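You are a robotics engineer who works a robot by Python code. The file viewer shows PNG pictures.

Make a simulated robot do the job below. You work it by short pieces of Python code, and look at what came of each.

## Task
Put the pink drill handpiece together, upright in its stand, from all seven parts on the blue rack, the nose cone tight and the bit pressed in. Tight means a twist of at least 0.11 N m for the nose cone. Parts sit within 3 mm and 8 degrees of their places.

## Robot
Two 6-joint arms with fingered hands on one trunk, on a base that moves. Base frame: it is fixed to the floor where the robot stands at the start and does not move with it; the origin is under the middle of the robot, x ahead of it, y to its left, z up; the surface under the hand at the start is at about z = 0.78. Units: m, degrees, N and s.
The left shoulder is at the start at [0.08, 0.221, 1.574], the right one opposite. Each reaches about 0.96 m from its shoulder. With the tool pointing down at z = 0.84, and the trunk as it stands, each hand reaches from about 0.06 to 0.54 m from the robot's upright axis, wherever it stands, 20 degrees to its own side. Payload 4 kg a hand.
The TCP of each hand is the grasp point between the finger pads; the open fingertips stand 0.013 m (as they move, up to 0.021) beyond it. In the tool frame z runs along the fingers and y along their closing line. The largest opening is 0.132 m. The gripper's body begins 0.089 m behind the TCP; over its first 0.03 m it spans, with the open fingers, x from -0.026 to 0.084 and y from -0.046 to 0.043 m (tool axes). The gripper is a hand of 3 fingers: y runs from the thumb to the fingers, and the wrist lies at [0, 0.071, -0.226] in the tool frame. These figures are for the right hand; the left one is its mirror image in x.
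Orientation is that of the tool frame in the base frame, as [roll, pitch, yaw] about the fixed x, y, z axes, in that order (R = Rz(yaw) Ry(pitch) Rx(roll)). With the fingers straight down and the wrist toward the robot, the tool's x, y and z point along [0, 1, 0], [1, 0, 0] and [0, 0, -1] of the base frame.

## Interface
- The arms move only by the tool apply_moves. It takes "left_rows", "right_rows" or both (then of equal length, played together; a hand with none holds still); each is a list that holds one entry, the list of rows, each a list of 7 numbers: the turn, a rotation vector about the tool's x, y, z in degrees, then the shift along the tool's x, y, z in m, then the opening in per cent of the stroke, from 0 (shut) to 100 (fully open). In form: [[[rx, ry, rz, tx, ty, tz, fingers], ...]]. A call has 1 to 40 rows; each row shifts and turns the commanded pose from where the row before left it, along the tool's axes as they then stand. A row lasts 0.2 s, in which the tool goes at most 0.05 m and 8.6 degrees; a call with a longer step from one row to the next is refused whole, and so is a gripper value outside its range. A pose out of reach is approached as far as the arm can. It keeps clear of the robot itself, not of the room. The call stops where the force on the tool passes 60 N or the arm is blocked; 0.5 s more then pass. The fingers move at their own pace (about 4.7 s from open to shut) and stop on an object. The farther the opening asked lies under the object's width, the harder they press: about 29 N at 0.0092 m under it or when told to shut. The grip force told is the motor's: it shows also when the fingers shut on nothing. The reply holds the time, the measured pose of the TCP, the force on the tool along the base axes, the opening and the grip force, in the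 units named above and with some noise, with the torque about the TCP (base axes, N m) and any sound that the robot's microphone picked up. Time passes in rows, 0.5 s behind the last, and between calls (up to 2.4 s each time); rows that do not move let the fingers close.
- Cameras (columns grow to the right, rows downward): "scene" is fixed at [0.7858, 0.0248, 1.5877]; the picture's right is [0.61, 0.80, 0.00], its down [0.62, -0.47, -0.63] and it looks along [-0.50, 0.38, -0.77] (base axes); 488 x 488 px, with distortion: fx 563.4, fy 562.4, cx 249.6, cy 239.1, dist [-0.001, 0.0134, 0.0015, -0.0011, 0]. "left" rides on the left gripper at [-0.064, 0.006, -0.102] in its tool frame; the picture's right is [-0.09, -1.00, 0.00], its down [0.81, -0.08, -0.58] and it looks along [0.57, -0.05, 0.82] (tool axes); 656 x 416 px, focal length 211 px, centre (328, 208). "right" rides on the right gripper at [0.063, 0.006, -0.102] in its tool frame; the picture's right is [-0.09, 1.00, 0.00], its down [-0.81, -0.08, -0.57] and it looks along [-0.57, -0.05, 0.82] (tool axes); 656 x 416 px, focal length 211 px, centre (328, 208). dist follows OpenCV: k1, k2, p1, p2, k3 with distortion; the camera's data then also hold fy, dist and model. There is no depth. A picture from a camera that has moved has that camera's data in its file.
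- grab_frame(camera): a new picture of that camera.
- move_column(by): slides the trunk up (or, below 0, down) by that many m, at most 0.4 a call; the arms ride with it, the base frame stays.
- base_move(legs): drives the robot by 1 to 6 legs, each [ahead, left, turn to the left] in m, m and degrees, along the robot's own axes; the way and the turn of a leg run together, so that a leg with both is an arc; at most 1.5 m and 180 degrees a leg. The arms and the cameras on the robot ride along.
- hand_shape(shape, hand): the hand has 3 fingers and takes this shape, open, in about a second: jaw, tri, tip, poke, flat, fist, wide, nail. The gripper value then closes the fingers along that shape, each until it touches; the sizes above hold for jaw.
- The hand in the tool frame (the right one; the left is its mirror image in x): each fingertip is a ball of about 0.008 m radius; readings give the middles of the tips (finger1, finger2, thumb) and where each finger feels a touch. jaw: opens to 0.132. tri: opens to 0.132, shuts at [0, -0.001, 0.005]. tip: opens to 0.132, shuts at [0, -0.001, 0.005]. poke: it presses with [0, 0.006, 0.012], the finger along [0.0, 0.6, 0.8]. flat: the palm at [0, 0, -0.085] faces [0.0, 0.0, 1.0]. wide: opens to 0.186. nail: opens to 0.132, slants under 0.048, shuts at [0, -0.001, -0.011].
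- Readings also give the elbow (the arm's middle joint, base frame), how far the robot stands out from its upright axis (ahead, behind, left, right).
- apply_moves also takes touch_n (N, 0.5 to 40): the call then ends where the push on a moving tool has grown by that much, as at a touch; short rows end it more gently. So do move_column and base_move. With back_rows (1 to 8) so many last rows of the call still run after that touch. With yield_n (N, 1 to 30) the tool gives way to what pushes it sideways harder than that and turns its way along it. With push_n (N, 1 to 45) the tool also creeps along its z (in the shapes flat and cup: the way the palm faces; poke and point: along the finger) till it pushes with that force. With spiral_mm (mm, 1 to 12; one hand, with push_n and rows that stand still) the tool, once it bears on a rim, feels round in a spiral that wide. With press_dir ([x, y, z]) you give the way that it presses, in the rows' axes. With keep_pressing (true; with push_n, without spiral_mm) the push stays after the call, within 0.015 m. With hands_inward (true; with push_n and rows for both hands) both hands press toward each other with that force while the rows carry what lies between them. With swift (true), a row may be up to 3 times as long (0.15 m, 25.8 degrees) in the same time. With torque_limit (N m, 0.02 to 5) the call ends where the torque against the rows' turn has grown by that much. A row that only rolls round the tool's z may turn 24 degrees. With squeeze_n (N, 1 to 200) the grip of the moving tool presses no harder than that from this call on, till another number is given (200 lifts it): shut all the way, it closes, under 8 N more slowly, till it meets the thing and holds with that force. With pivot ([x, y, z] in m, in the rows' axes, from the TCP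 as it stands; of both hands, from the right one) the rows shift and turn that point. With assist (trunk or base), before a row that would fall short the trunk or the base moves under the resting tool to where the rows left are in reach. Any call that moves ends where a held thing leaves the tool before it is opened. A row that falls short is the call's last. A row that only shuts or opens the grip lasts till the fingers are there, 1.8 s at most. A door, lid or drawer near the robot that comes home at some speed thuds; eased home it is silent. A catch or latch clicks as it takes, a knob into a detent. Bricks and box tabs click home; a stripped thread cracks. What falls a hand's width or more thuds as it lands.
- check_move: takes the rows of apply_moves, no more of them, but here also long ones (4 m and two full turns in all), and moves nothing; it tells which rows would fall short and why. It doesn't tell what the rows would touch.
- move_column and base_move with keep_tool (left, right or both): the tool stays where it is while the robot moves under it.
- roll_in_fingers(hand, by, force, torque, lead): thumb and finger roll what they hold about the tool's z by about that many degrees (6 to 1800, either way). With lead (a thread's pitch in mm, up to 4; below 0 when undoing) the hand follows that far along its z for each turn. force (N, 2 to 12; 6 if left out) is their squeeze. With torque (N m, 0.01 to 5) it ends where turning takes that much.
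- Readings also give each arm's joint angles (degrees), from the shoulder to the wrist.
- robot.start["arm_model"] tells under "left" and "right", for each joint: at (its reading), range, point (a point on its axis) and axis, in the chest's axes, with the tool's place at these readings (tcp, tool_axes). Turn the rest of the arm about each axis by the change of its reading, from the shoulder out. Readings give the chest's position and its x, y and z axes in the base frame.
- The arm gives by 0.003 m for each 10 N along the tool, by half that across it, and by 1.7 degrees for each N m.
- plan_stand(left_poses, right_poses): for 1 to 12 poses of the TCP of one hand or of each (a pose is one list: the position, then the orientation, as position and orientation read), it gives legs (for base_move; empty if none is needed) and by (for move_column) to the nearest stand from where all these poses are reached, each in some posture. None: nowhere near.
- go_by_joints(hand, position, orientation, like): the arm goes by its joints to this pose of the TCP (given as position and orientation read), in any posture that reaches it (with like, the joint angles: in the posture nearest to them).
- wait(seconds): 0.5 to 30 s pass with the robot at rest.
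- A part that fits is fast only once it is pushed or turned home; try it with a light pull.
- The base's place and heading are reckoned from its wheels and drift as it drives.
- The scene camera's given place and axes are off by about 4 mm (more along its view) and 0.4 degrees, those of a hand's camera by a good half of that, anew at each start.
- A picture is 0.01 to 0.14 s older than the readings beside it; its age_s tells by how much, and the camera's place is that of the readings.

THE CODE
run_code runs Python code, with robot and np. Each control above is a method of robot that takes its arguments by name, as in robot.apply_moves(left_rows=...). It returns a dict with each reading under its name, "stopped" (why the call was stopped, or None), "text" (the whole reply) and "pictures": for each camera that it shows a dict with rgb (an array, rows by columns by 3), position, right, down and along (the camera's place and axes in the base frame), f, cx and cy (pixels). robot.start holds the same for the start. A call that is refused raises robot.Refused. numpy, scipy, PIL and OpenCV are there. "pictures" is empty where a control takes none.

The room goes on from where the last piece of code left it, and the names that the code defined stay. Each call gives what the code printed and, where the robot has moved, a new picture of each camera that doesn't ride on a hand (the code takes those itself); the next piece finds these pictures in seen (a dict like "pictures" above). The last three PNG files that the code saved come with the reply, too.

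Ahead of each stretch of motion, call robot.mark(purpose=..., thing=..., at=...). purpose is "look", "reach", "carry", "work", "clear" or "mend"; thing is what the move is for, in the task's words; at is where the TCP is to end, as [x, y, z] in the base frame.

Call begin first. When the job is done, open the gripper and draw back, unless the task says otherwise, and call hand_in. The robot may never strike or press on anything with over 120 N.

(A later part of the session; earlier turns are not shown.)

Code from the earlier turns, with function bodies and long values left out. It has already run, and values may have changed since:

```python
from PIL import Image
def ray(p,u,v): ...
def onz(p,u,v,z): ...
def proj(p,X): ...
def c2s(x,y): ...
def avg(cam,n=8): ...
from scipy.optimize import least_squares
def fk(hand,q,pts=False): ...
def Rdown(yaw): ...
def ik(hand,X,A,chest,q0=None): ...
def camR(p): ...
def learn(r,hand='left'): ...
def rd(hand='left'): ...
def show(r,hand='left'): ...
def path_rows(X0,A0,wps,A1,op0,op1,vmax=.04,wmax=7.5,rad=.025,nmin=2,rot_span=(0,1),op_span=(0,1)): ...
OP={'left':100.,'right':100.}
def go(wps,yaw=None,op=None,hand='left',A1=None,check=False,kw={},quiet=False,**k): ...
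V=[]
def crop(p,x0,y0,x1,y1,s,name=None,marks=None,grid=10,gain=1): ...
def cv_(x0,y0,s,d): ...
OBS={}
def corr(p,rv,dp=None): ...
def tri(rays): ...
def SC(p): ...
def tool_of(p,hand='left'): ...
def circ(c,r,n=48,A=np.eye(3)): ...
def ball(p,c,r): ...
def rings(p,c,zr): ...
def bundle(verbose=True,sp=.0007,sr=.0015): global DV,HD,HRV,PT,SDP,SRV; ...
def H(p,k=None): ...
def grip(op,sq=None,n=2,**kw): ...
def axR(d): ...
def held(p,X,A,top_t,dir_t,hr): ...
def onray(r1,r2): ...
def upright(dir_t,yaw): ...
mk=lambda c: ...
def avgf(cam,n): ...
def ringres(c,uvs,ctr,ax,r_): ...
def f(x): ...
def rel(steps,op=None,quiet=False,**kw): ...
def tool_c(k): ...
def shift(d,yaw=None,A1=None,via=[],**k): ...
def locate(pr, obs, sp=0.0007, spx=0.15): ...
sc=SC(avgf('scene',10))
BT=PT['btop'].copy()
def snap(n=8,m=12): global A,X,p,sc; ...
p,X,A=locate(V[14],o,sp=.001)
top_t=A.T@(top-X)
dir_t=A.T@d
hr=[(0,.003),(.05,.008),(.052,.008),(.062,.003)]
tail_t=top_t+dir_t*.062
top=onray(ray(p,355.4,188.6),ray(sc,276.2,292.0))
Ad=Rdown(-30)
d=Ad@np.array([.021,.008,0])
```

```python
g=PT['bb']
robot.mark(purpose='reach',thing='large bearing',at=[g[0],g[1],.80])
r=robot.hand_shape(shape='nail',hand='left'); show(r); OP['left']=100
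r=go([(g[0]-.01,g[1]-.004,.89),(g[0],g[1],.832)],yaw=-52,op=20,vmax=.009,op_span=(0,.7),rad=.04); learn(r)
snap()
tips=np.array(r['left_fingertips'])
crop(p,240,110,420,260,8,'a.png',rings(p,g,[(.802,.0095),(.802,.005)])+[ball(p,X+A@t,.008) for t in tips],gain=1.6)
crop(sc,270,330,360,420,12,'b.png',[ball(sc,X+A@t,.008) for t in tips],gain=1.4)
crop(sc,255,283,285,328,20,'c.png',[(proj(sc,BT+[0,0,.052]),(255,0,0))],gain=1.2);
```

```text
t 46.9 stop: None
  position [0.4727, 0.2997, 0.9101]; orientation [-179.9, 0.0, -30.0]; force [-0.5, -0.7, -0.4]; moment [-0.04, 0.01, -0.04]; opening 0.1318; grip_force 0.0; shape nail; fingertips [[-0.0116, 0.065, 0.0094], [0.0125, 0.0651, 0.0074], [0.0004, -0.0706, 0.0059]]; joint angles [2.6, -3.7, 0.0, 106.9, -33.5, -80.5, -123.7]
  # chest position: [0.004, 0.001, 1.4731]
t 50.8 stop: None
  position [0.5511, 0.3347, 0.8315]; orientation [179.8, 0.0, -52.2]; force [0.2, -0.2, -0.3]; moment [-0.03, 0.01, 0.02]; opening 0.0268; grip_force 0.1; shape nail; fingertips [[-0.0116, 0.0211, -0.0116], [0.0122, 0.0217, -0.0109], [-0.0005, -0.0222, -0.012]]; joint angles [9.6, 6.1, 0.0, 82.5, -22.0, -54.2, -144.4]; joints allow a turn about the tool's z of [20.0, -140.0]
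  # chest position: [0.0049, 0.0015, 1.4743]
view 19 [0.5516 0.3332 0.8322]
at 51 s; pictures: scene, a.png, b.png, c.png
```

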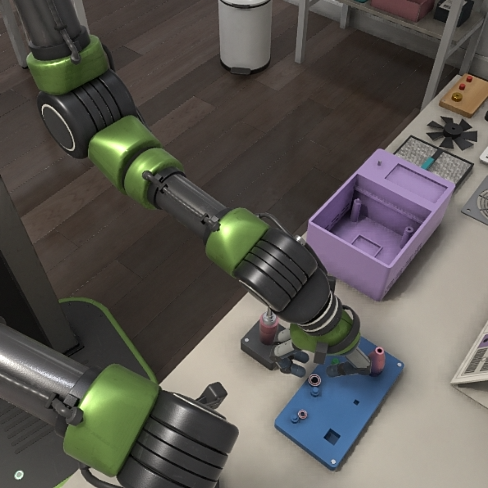

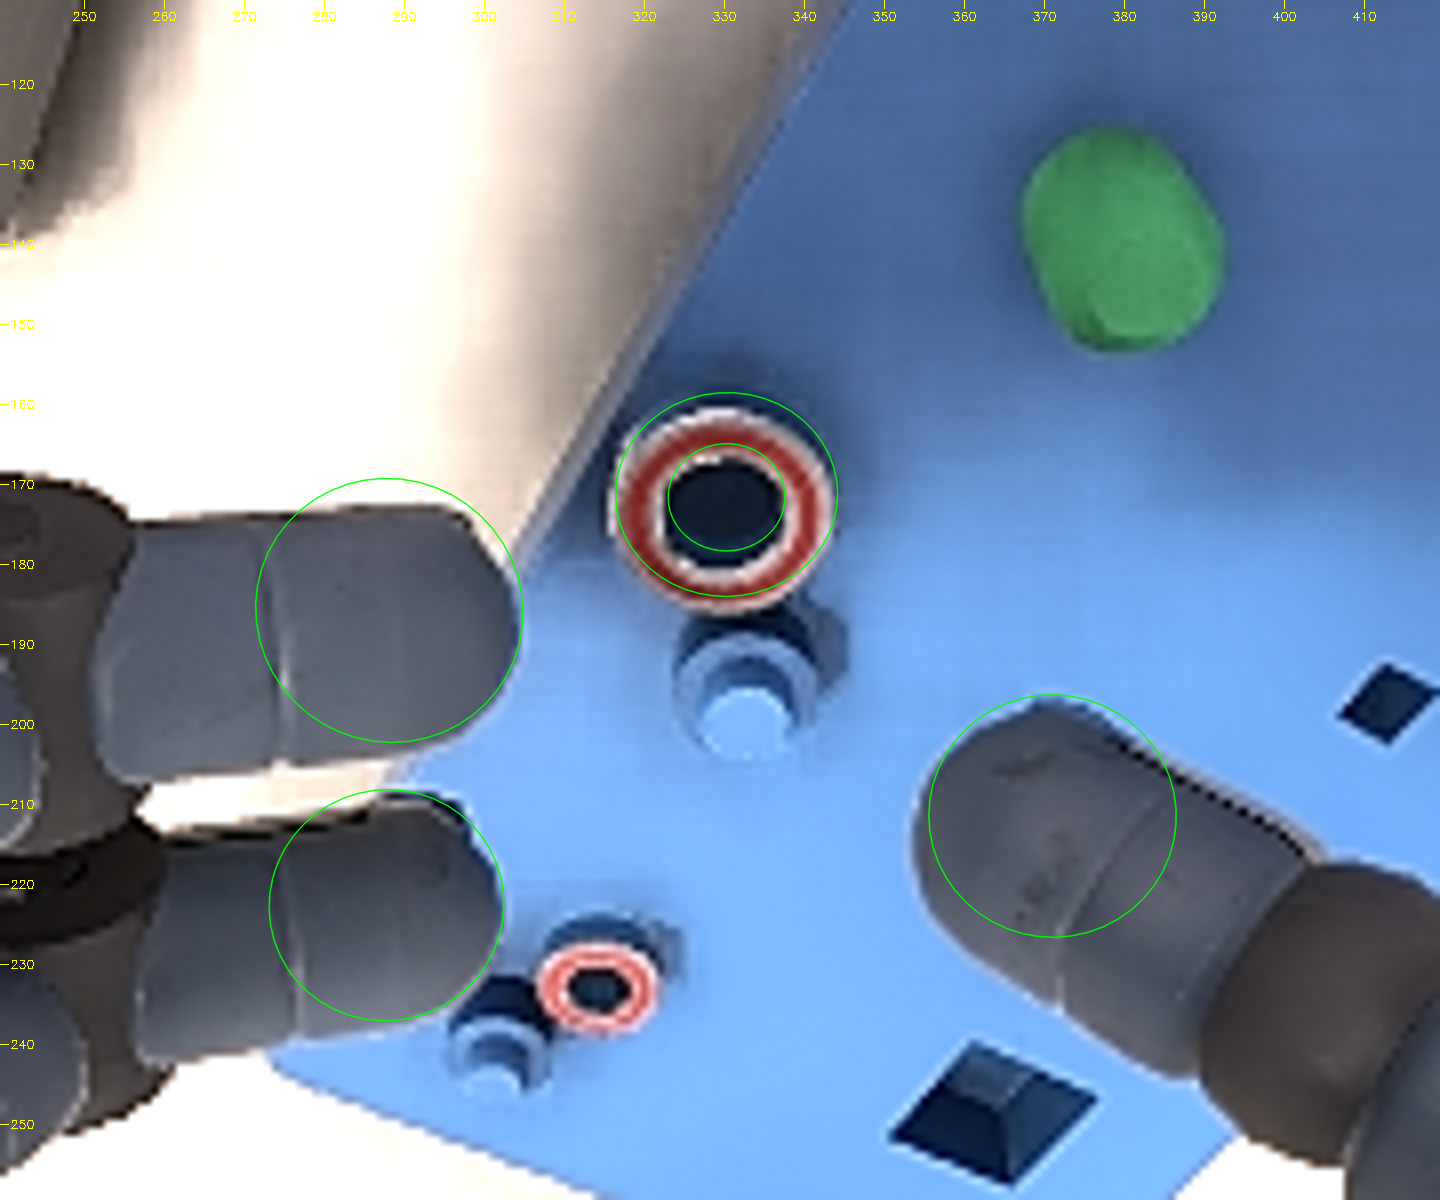

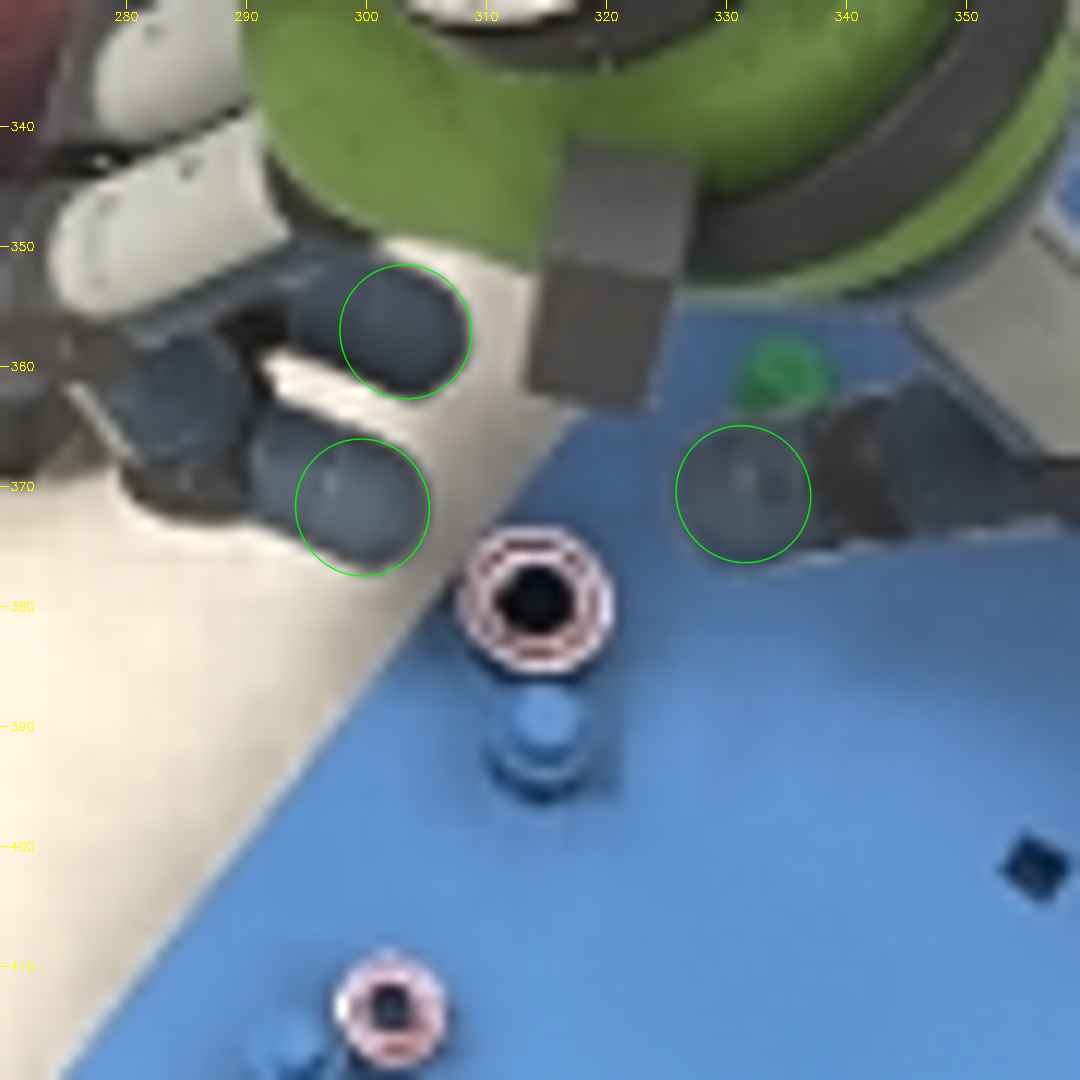

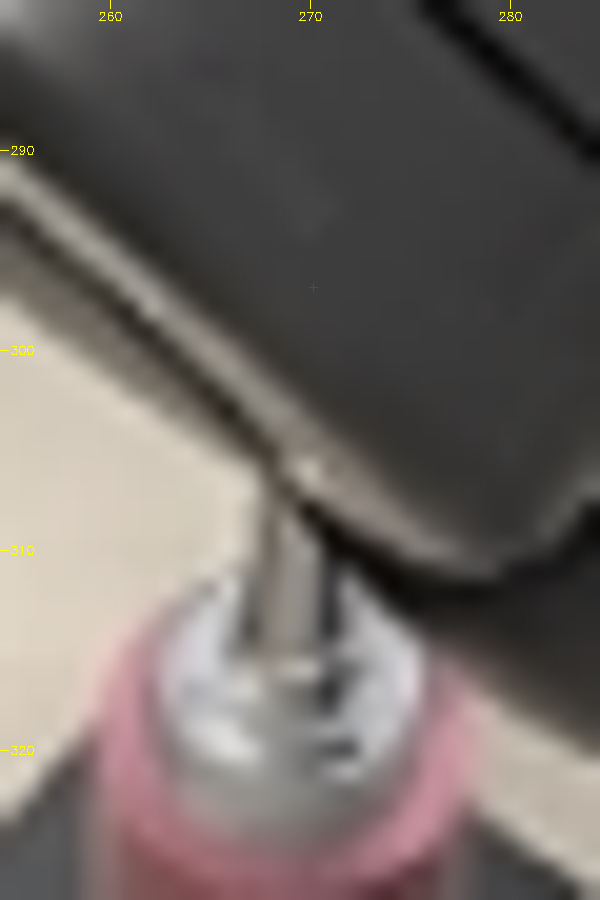

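```python
o=cv_(240,110,8,dict(bb=(721,512),pegb=(746,723),bs=(598,989),pegs=(493,1082)));OBS[19]=o
bundle(False)
p,X,A=locate(V[19],o,sp=.001); print(A.T@(PT['bb']-X),PT['bb'],PT['bs'],PT['pegs'])
tgt=PT['bb']-A@np.array([.0004,.0022,0]); d=tgt-X
r=rel([[d[0]/2,d[1]/2,-.005],[d[0]/2,d[1]/2,-.005]]+[[0,0,-.005]]*4+[[0,0,-.002]]*2+[[0,0,-.0015]]*5,op=18,touch_n=2.5)
snap()
crop(p,260,160,400,270,9,'a.png',rings(p,PT['bb'],[(.802,.0095),(.802,.005)]),gain=1.8)
crop(sc,280,350,350,410,12,'b.png',gain=1.4);
```

```text
rms 0.11112445755783361 [-0.269   0.1474 -0.1667] [0.2205 0.4438 0.1119] [ 0.0006 -0.0011  0.0015] HD [-0.001   0.0019  0.    ]
0 [ 0.04  0.04 -0.04] [-0.12  0.06  0.08]
1 [0.   0.04 0.01] [-0.07  0.39  0.32]
2 [ 0.01 -0.05 -0.04] [-0.55 -0.14  0.38]
3 [0.02 0.01 0.03] [ 0.05  0.02 -0.06]
7 [-0.   -0.    0.01] [ 0.08  0.04 -0.08]
8 [-0.02 -0.02  0.01] [ 0.2  -0.42  0.33]
9 [ 0.01  0.02 -0.01] [-0.26  0.05 -0.42]
10 [ 0.   -0.05 -0.01] [-0.6  -0.79 -0.23]
11 [-0.05 -0.   -0.  ] [ 0.33 -0.15 -0.49]
14 [-0.08  0.01  0.06] [1.22 0.36 0.44]
19 [ 0.02  0.02 -0.04] [-0.28  0.6  -0.29]
shift [-0.2648  0.6811 -0.3227] res [-0.0939 -0.0067 -0.0612 -0.0578  0.0125 -0.2338  0.1794  0.2955]
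[-0.0004  0.0009  0.0299] [0.5502 0.3337 0.802 ] [0.579  0.2849 0.8012] [0.5766 0.2716 0.8074]
t 53.7 stop: stopped in row 12 (left hand): the force on the tool changed by as much as was asked; the commanded pose now lies on the row's line, as far along as the tool got
  position [0.5528, 0.3367, 0.7956]; orientation [179.9, 0.0, -52.2]; force [-0.7, -0.1, 0.6]; moment [0.02, -0.02, -0.04]; opening 0.0236; grip_force 0.1; shape nail; fingertips [[-0.0125, 0.0188, -0.0111], [0.0117, 0.0198, -0.0114], [-0.0007, -0.0219, -0.0115]]; touch [None, None, [-0.0002, -0.0186, -0.0023]]; joint angles [9.8, 7.5, 0.0, 74.5, -23.9, -48.0, -141.3]; joints allow a turn about the tool's z of [20.0, -330.0]
  # chest position: [0.005, 0.0015, 1.4743]
  # stopped in row 12 (left hand): the force on the tool changed by as much as was asked; the commanded pose now lies on the row's line, as far along as the tool got
view 20 [0.5519 0.3358 0.796 ]
at 54 s; pictures: scene, a.png, b.png
```

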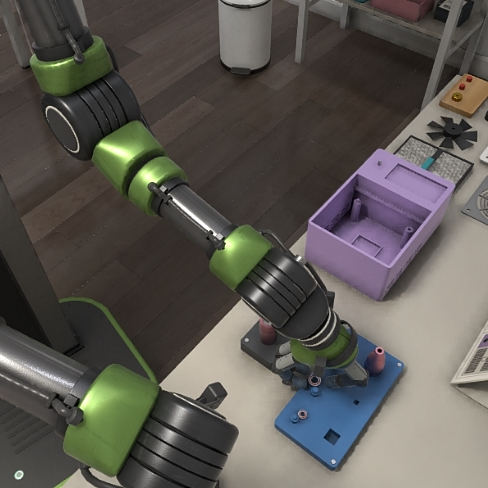

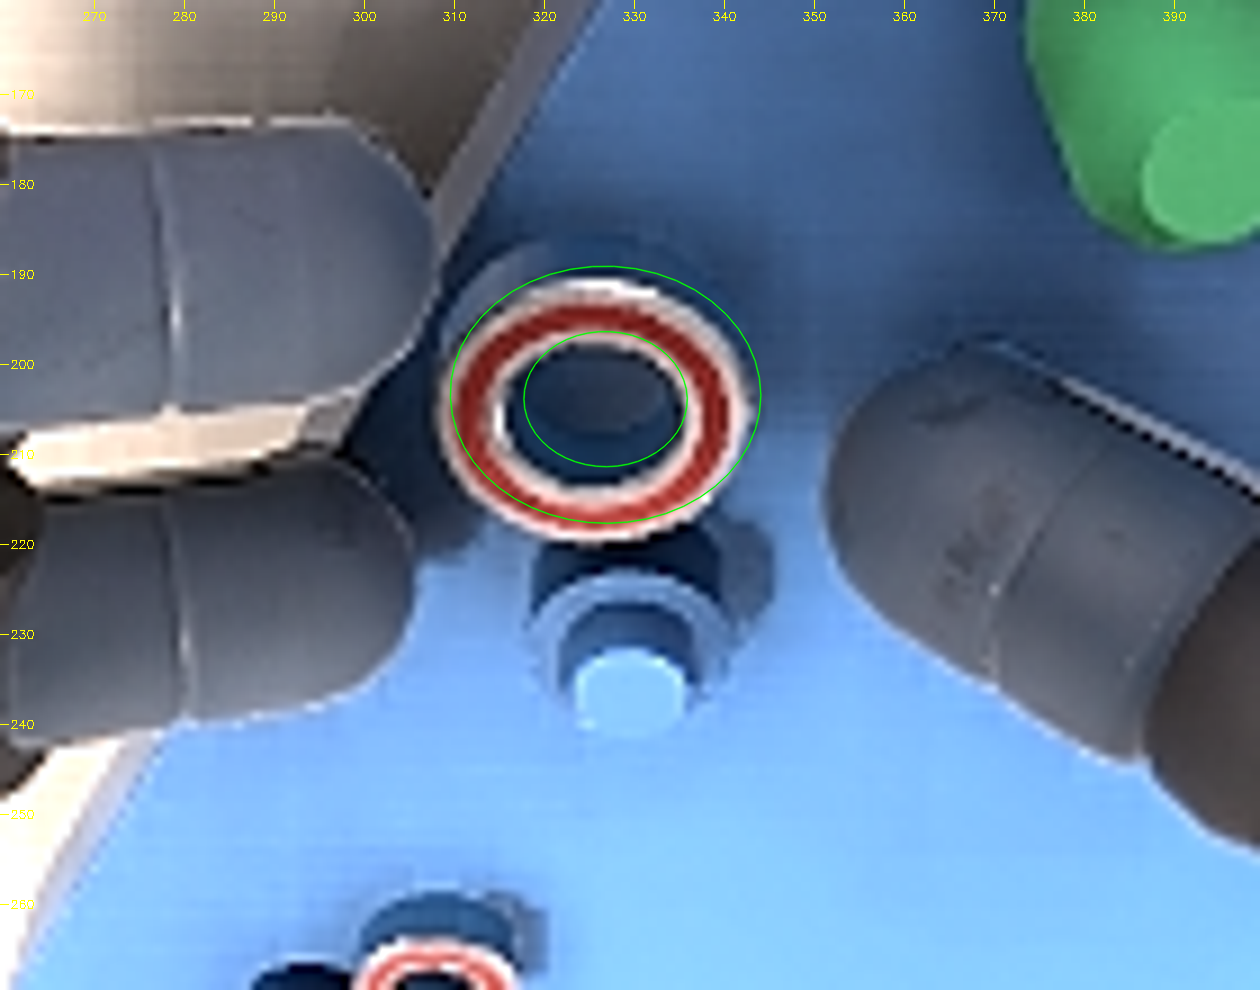

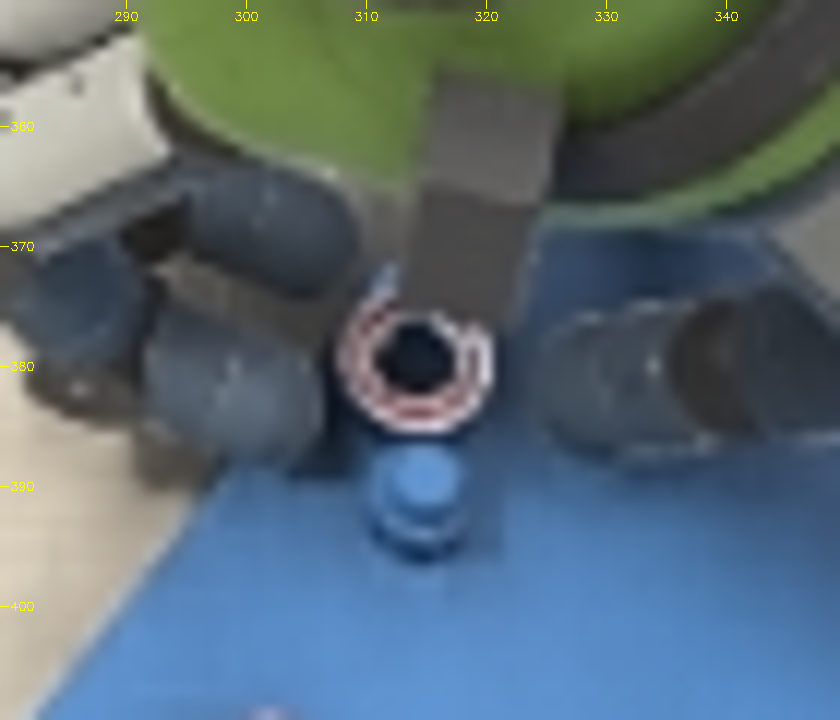

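```python
o=cv_(260,160,9,dict(bb=(594,414),pegb=(629,694)));OBS[20]=o
p,X,A=locate(V[20],o,sp=.001); print(X,A.T@(PT['bb']-X))
r=grip(0,5,4,push_n=3)
snap()
crop(p,260,160,400,270,9,'a.png',rings(p,PT['bb'],[(.802,.0095),(.802,.005)]),gain=1.8)
crop(sc,280,350,350,410,12,'b.png',gain=1.4);
```

```text
shift [ 0.1048  0.9431 -0.6114] res [-0.0895  0.0145  0.1032 -0.0262]
[0.552  0.3367 0.7954] [ 0.0013  0.0033 -0.0065]
t 55.9 stop: None
  position [0.5528, 0.3365, 0.7958]; orientation [179.9, 0.0, -52.2]; force [-0.7, -0.3, 2.6]; mean force [-0.28, -0.02, 2.58]; moment [0.0, -0.05, 0.02]; opening 0.0079; grip_force 4.9; shape nail; fingertips [[-0.0117, 0.0128, -0.0115], [0.0127, 0.0117, -0.0101], [0.0006, -0.0124, -0.0129]]; touch [[-0.0073, 0.0069, -0.0038], [0.0069, 0.0071, -0.0043], [0.0001, -0.0071, -0.0081]]; joint angles [9.8, 7.6, 0.0, 74.4, -23.9, -48.0, -141.4]; joints allow a turn about the tool's z of [20.0, -330.0]
  # chest position: [0.0045, 0.0013, 1.4743]
view 21 [0.5519 0.3355 0.7961]
at 56 s; pictures: scene, a.png, b.png
```

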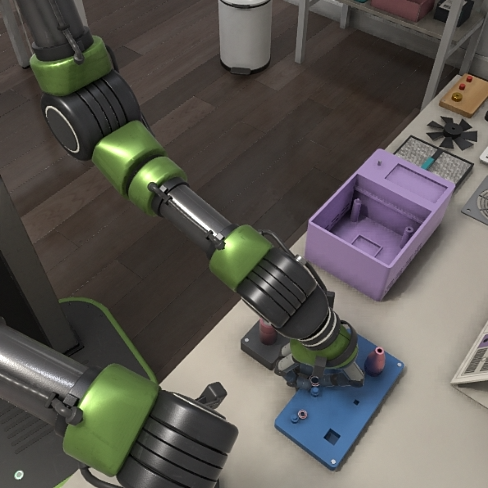

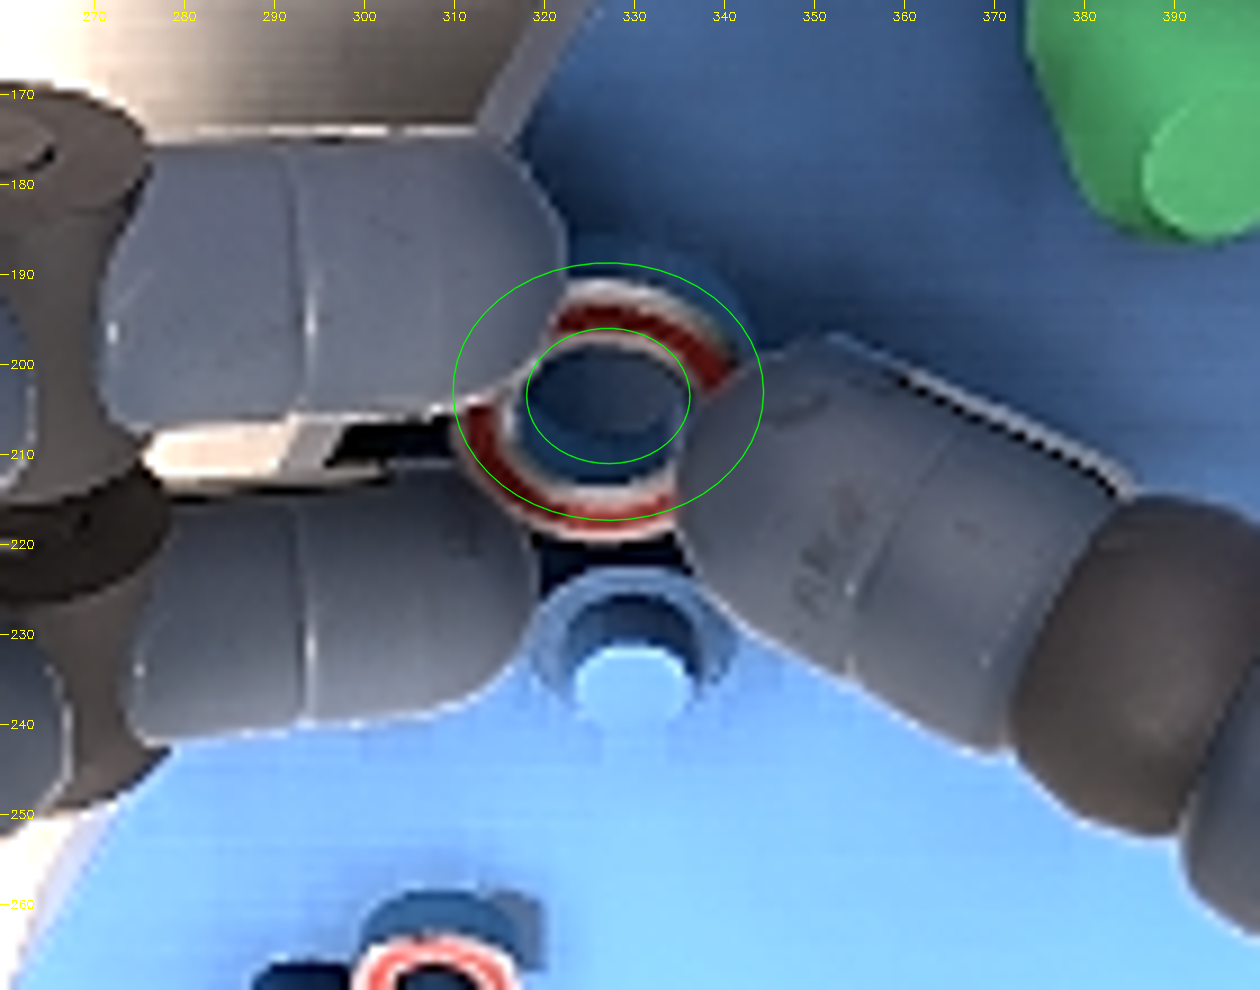

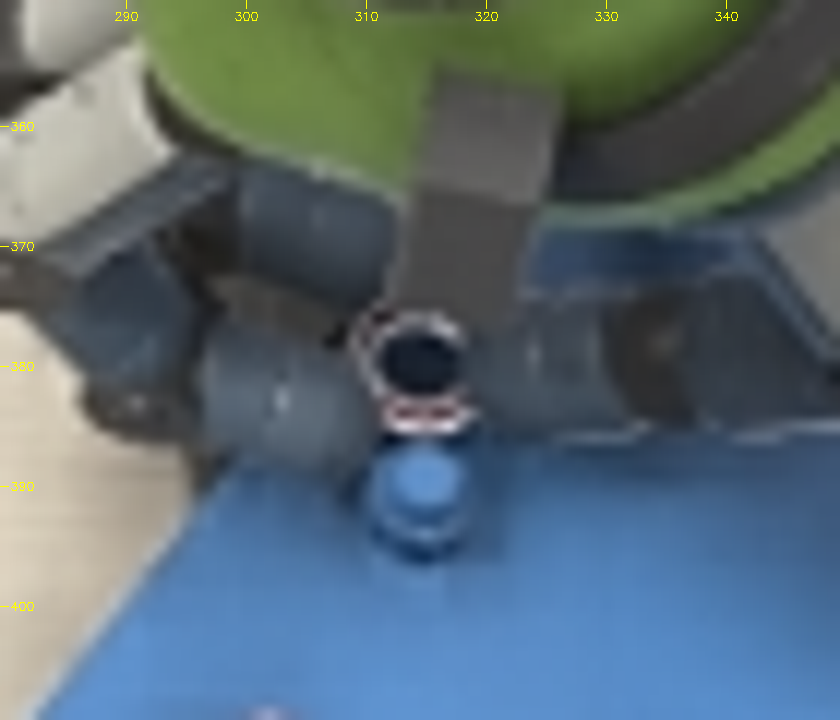

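```python
BT=PT['btop'].copy(); print(BT)
robot.mark(purpose='carry',thing='large bearing',at=[BT[0],BT[1],.871])
r=rel([[0,0,.004],[0,0,.008],[0,0,.008],[0,0,.005]])
snap()
crop(p,260,150,400,260,9,'a.png',gain=1.8)
crop(sc,280,340,350,400,12,'b.png',gain=1.4);
```

```text
[0.4535 0.3217 0.8691]
t 57.3 stop: None
  position [0.5522, 0.3368, 0.8173]; orientation [179.8, 0.0, -52.2]; force [-0.4, -0.5, -0.2]; moment [0.02, 0.02, -0.03]; opening 0.0065; grip_force 4.9; shape nail; fingertips [[-0.012, 0.0113, -0.0114], [0.012, 0.0115, -0.0107], [0.0006, -0.0124, -0.0129]]; touch [[-0.0069, 0.0053, -0.0028], [0.0074, 0.0051, -0.0045], [-0.0001, -0.0096, -0.0033]]; joint angles [9.8, 6.7, 0.0, 79.5, -22.5, -51.9, -143.5]; joints allow a turn about the tool's z of [20.0, -330.0]
  # chest position: [0.0051, 0.0016, 1.4743]
view 22 [0.5529 0.3362 0.8177]
at 57 s; pictures: scene, a.png, b.png
```

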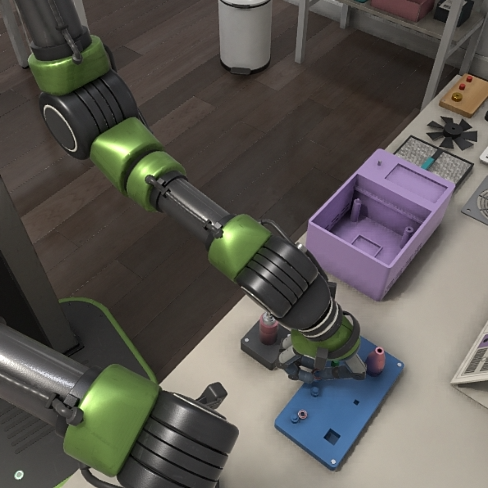

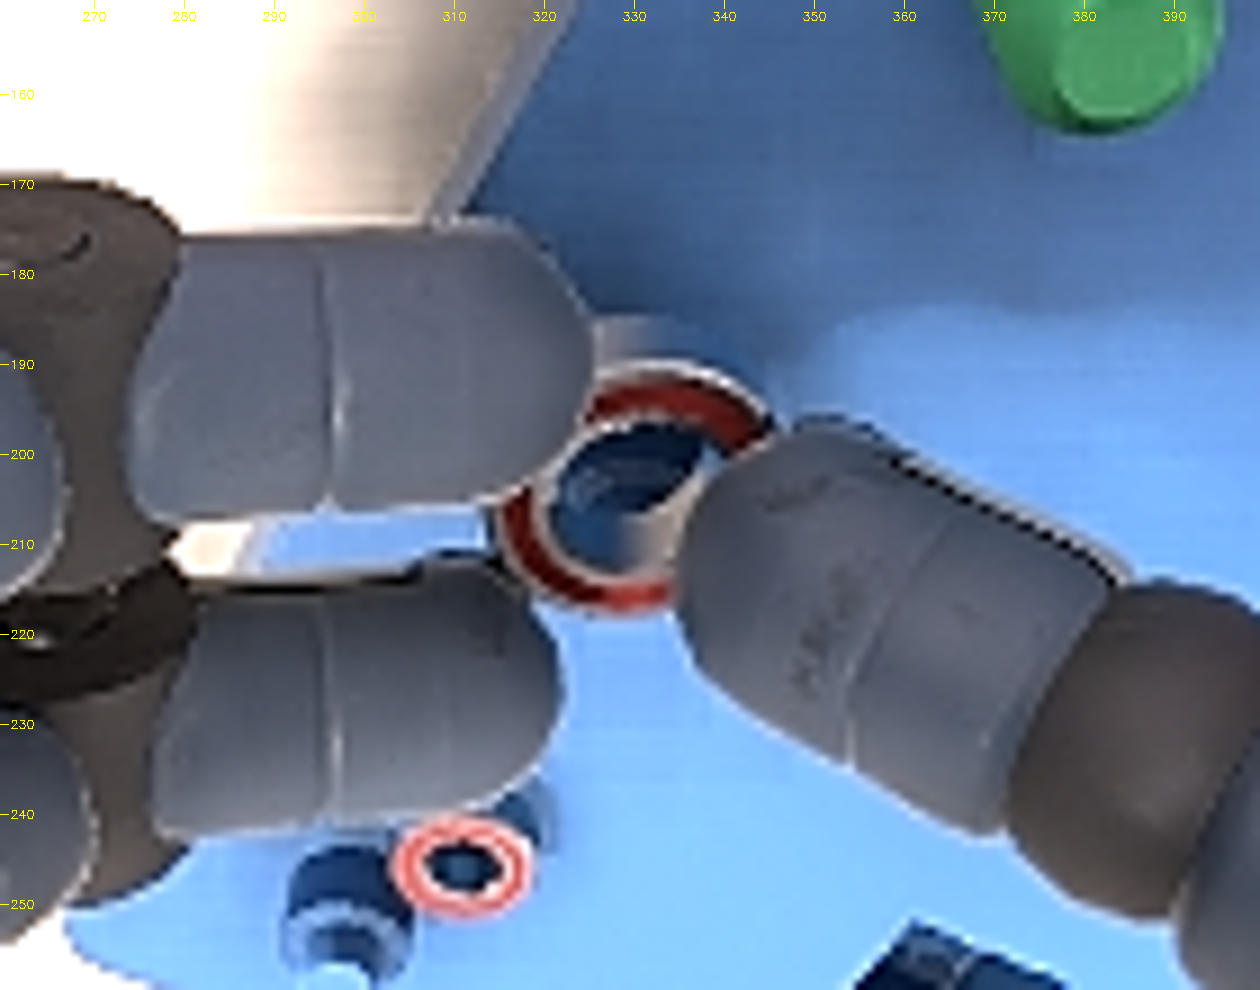

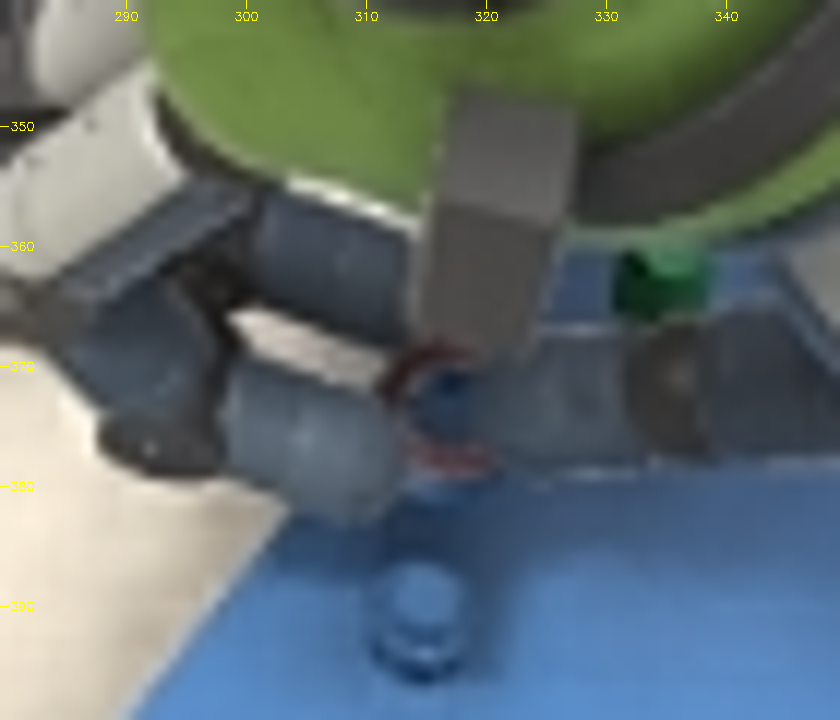

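```python
def cl(x0,y0,s,pts): return [(x0+(a+.5)/s-.5,y0+(b+.5)/s-.5) for a,b in pts]
def redpts(v,box,thr=25):
    x0,y0,x1,y1=box; im=v['rgb'][y0:y1,x0:x1].astype(float)
    w=(im[...,0]-.5*(im[...,1]+im[...,2]))/(im.sum(2)/3+15)
    yy,xx=np.nonzero(w>thr/100*2); return list(zip(xx+x0,yy+y0))
p20,X20,A20=locate(V[20],OBS[20],sp=.001)
rp=redpts(V[20],(305,188,346,222)); rr=ringres(p20,rp,PT['bb'],np.array([0,0,1.]),0); print(len(rp),rr.mean(),rr.std())
print('outer',ringres(p20,cl(260,160,9,[(438,412),(751,412),(594,279),(594,544)]),PT['bb'],np.array([0,0,1.]),0),'inner',ringres(p20,cl(260,160,9,[(506,414),(682,414),(594,345),(594,485)]),PT['bb'],np.array([0,0,1.]),0))
def fitring(p,X,A,sets,c0,zs=.0008):
    def f(x):
        d=np.array([x[3],x[4],1.]);d=A@d/np.linalg.norm(d);c=X+A@x[:3]
        return np.r_[np.concatenate([ringres(cam,pts,c+d*h,d,r_)/sg for cam,pts,h,r_,sg in sets]),(x[2]-c0[2])/zs]
    s=least_squares(f,np.r_[c0,0,.1],x_scale=[.001]*3+[.05]*2)
    d=np.array([s.x[3],s.x[4],1.]);d/=np.linalg.norm(d)
    print('ctr',s.x[:3],'dir',d,'tilt',np.degrees(np.arccos(d[2])),'rms',np.sqrt((s.fun**2).mean()));return s.x[:3],d
RB=rr.mean()
outer=cl(260,150,9,[(600,376),(650,359),(700,363),(750,385),(778,415),(495,530),(515,580),(560,608),(610,619),(665,613)])
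low=cl(260,150,9,[(560,500),(600,516),(650,508),(690,475),(706,440)])
c_t,dir_t=fitring(p,X,A,[(p,redpts(V[22],(308,186,350,220)),0,RB,.001),(p,outer,0,.0095,.0002),(p,low,.0055,.0053,.0003)],[.0005,0,-.005])
crop(p,300,175,365,230,18,'a.png',held(p,X,A,c_t,dir_t,[(0,.0095),(0,.0053),(.0055,.0053),(.0055,.0095)]),gain=1.8);
```

```text
shift [ 0.1048  0.9431 -0.6114] res [-0.0895  0.0145  0.1032 -0.0262]
190 0.007568069940052024 0.0005827825663111753
outer [0.0095 0.0096 0.0096 0.0101] inner [0.0053 0.0054 0.005  0.0054]
ctr [ 0.0011  0.0002 -0.0056] dir [0.0197 0.2271 0.9737] tilt 13.177113945910648 rms 0.5630659018526359
at 57 s; pictures: a.png
```

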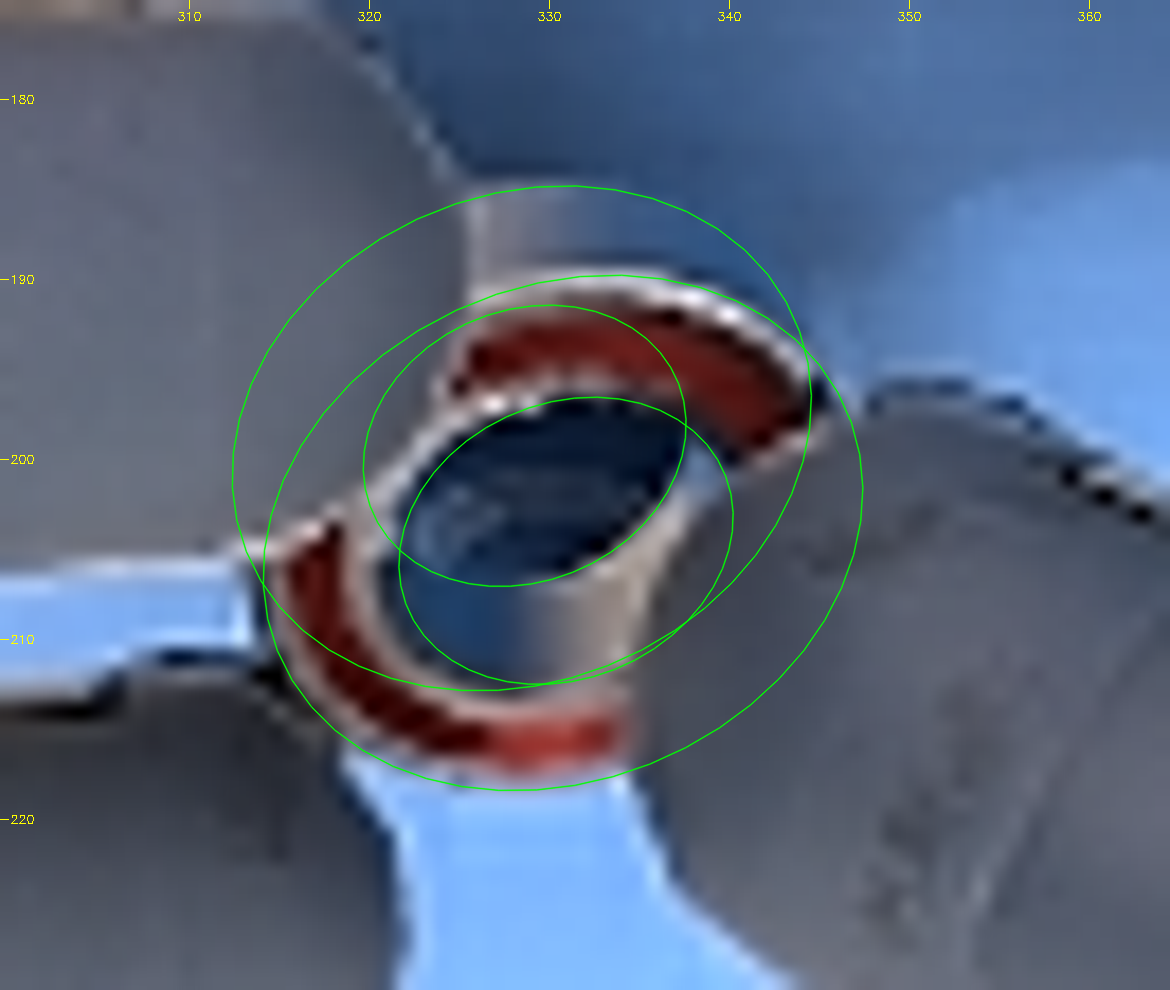

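```python
SPT=BT+[0,0,.052]
w_t=np.array([.0011,.0018,0])
X,A=rd(); tgt=SPT-Rdown(-40)@w_t+[0,0,.009]
r=go([X+[-.015,0,.1],tgt+[.025,.003,.012],tgt],yaw=-40,vmax=.018,rad=.03)
snap()
crop(p,280,125,385,235,11,'a.png',held(p,X,A,c_t,dir_t,[(0,.0095)])+rings(p,BT,[(BT[2]-.008,.014)])+[(rings(p,SPT,[(SPT[2],.003)])[0],(255,0,0))]+mk(p)[:2],gain=1.6)
crop(sc,250,270,295,325,20,'b.png',held(sc,X,A,c_t,dir_t,[(0,.0095)])+[(proj(sc,SPT),(255,0,0))],gain=1.4);
```

```text
t 60.4 stop: None
  position [0.4539, 0.3225, 0.9315]; orientation [-179.6, 0.1, -40.0]; force [0.4, -0.3, -0.5]; moment [-0.02, -0.01, 0.01]; opening 0.0056; grip_force 4.7; shape nail; fingertips [[-0.0121, 0.0111, -0.0102], [0.0119, 0.0109, -0.0099], [0.0, -0.0116, -0.0124]]; touch [[-0.0085, 0.006, -0.0033], [0.0075, 0.0058, -0.0032], [-0.0006, -0.0083, -0.0034]]; joint angles [8.1, -7.6, 0.0, 114.0, -26.6, -75.5, -138.7]; joints allow a turn about the tool's z of [20.0, -60.0]
  # chest position: [0.0037, 0.0012, 1.4738]
view 23 [0.4522 0.323  0.9313]
at 60 s; pictures: scene, a.png, b.png
```

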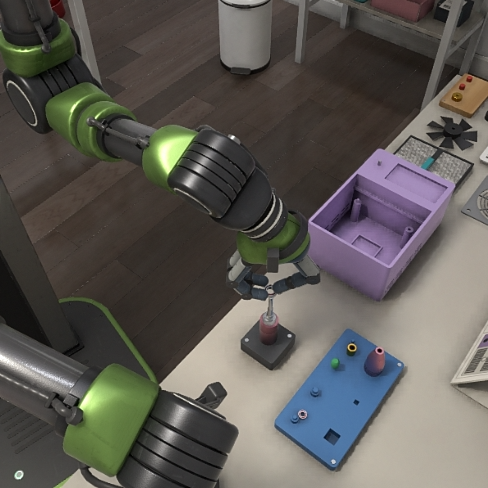

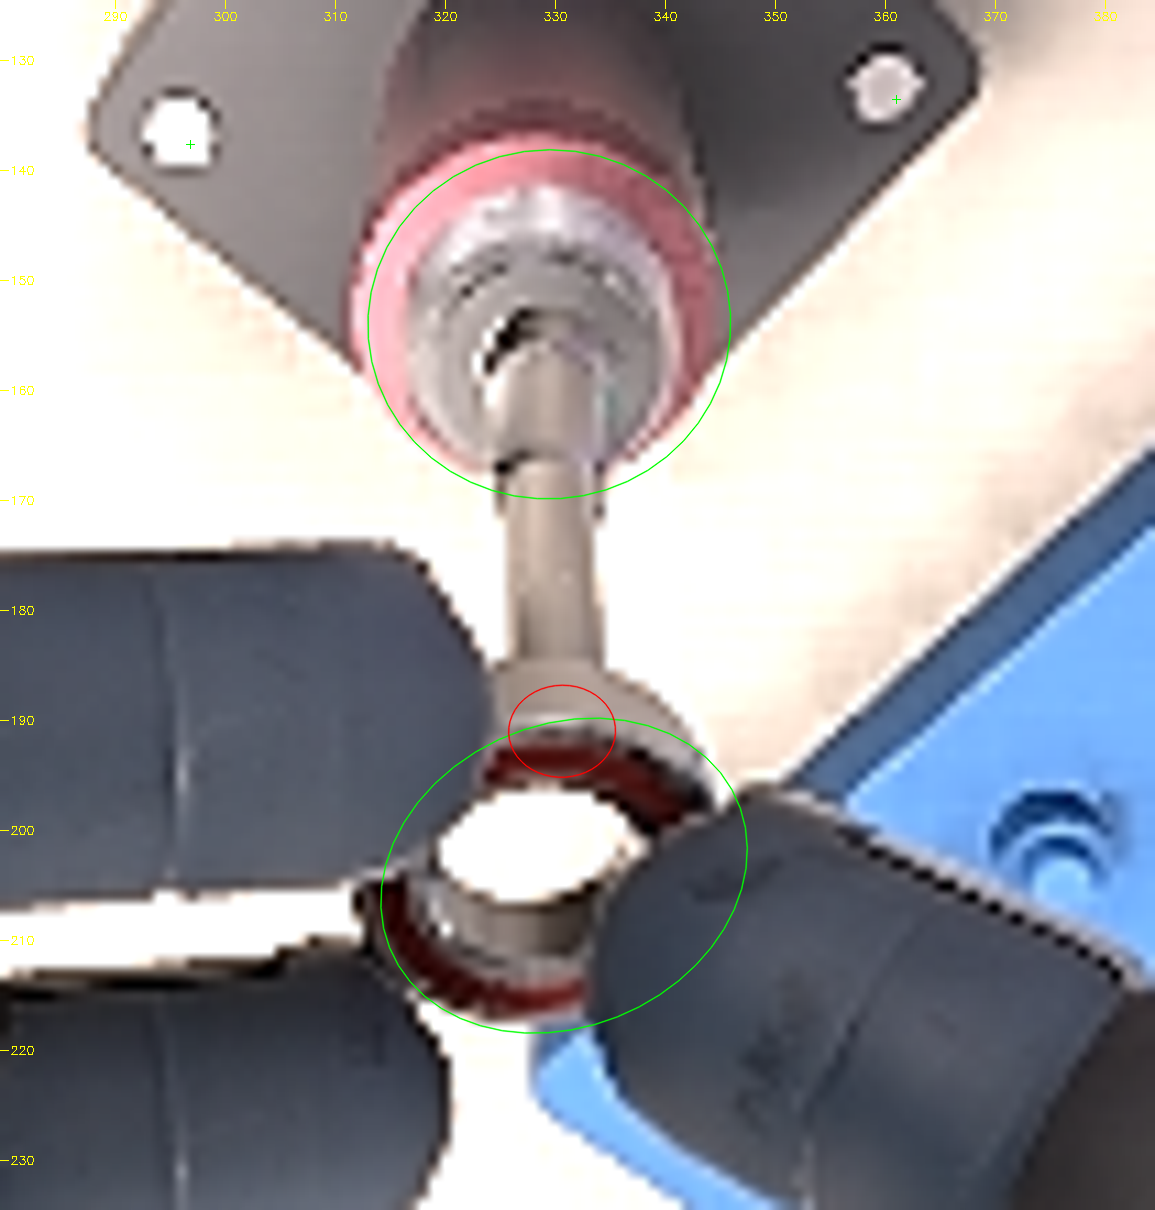

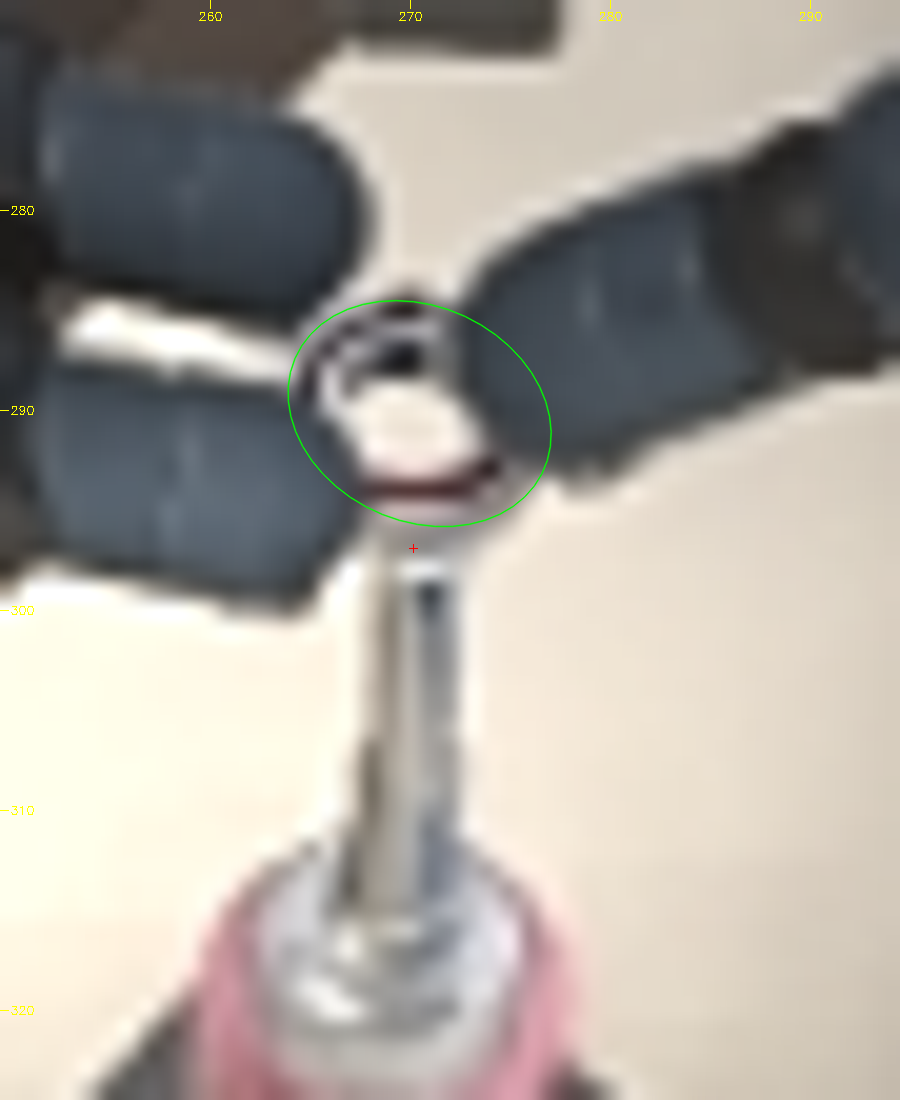

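```python
o=cv_(280,125,11,dict(sA=(181,134),sB=(886,88),pegb=(1062,888)));OBS[23]=o
p,X,A=locate(V[23],o,sp=.001)
outer=cl(280,125,11,[(500,727),(560,716),(620,724),(680,757),(716,800),(358,905),(385,975),(450,1020),(520,1033),(580,1025)])
low=cl(280,125,11,[(440,865),(480,895),(530,903),(580,892),(615,865)])
c_t,dir_t=fitring(p,X,A,[(p,redpts(V[23],(308,186,350,220)),0,RB,.001),(p,outer,0,.0095,.0003),(p,low,.0055,.0053,.0003),(sc,cl(250,270,20,[(305,385),(335,333),(400,309),(415,490),(488,467)]),0,RB,.0003)],[.0005,0,-.0055])
sp_mod=[(-.052+.002,.008),(-.052+.0075,.0048),(-.029,.004),(0,.003)]
def spin_rings(c,S_): return [(q,(255,0,0)) for q in rings(c,S_,[(S_[2]+a,b) for a,b in sp_mod])]
SPT=BT+[0,0,.052]+Rdown(-30)@np.array([.0005,-.0005,0])
crop(p,300,130,360,225,14,'a.png',held(p,X,A,c_t,dir_t,[(0,.0095),(.0055,.0053)])+rings(p,BT,[(BT[2]-.008,.014)])+spin_rings(p,SPT),gain=1.5)
crop(sc,255,280,285,325,24,'b.png',held(sc,X,A,c_t,dir_t,[(0,RB)])+spin_rings(sc,SPT),gain=1.3)
print(A.T@(SPT-X))
```

```text
shift [1.0999 0.4027 0.9739] res [-0.0292 -0.0084 -0.0982  0.0488  0.1859 -0.0173]
ctr [ 0.0007  0.0015 -0.0066] dir [-0.0058  0.0912  0.9958] tilt 5.244165048961795 rms 0.4963264553378548
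[0.0016 0.0007 0.0112]
at 60 s; pictures: a.png, b.png
```

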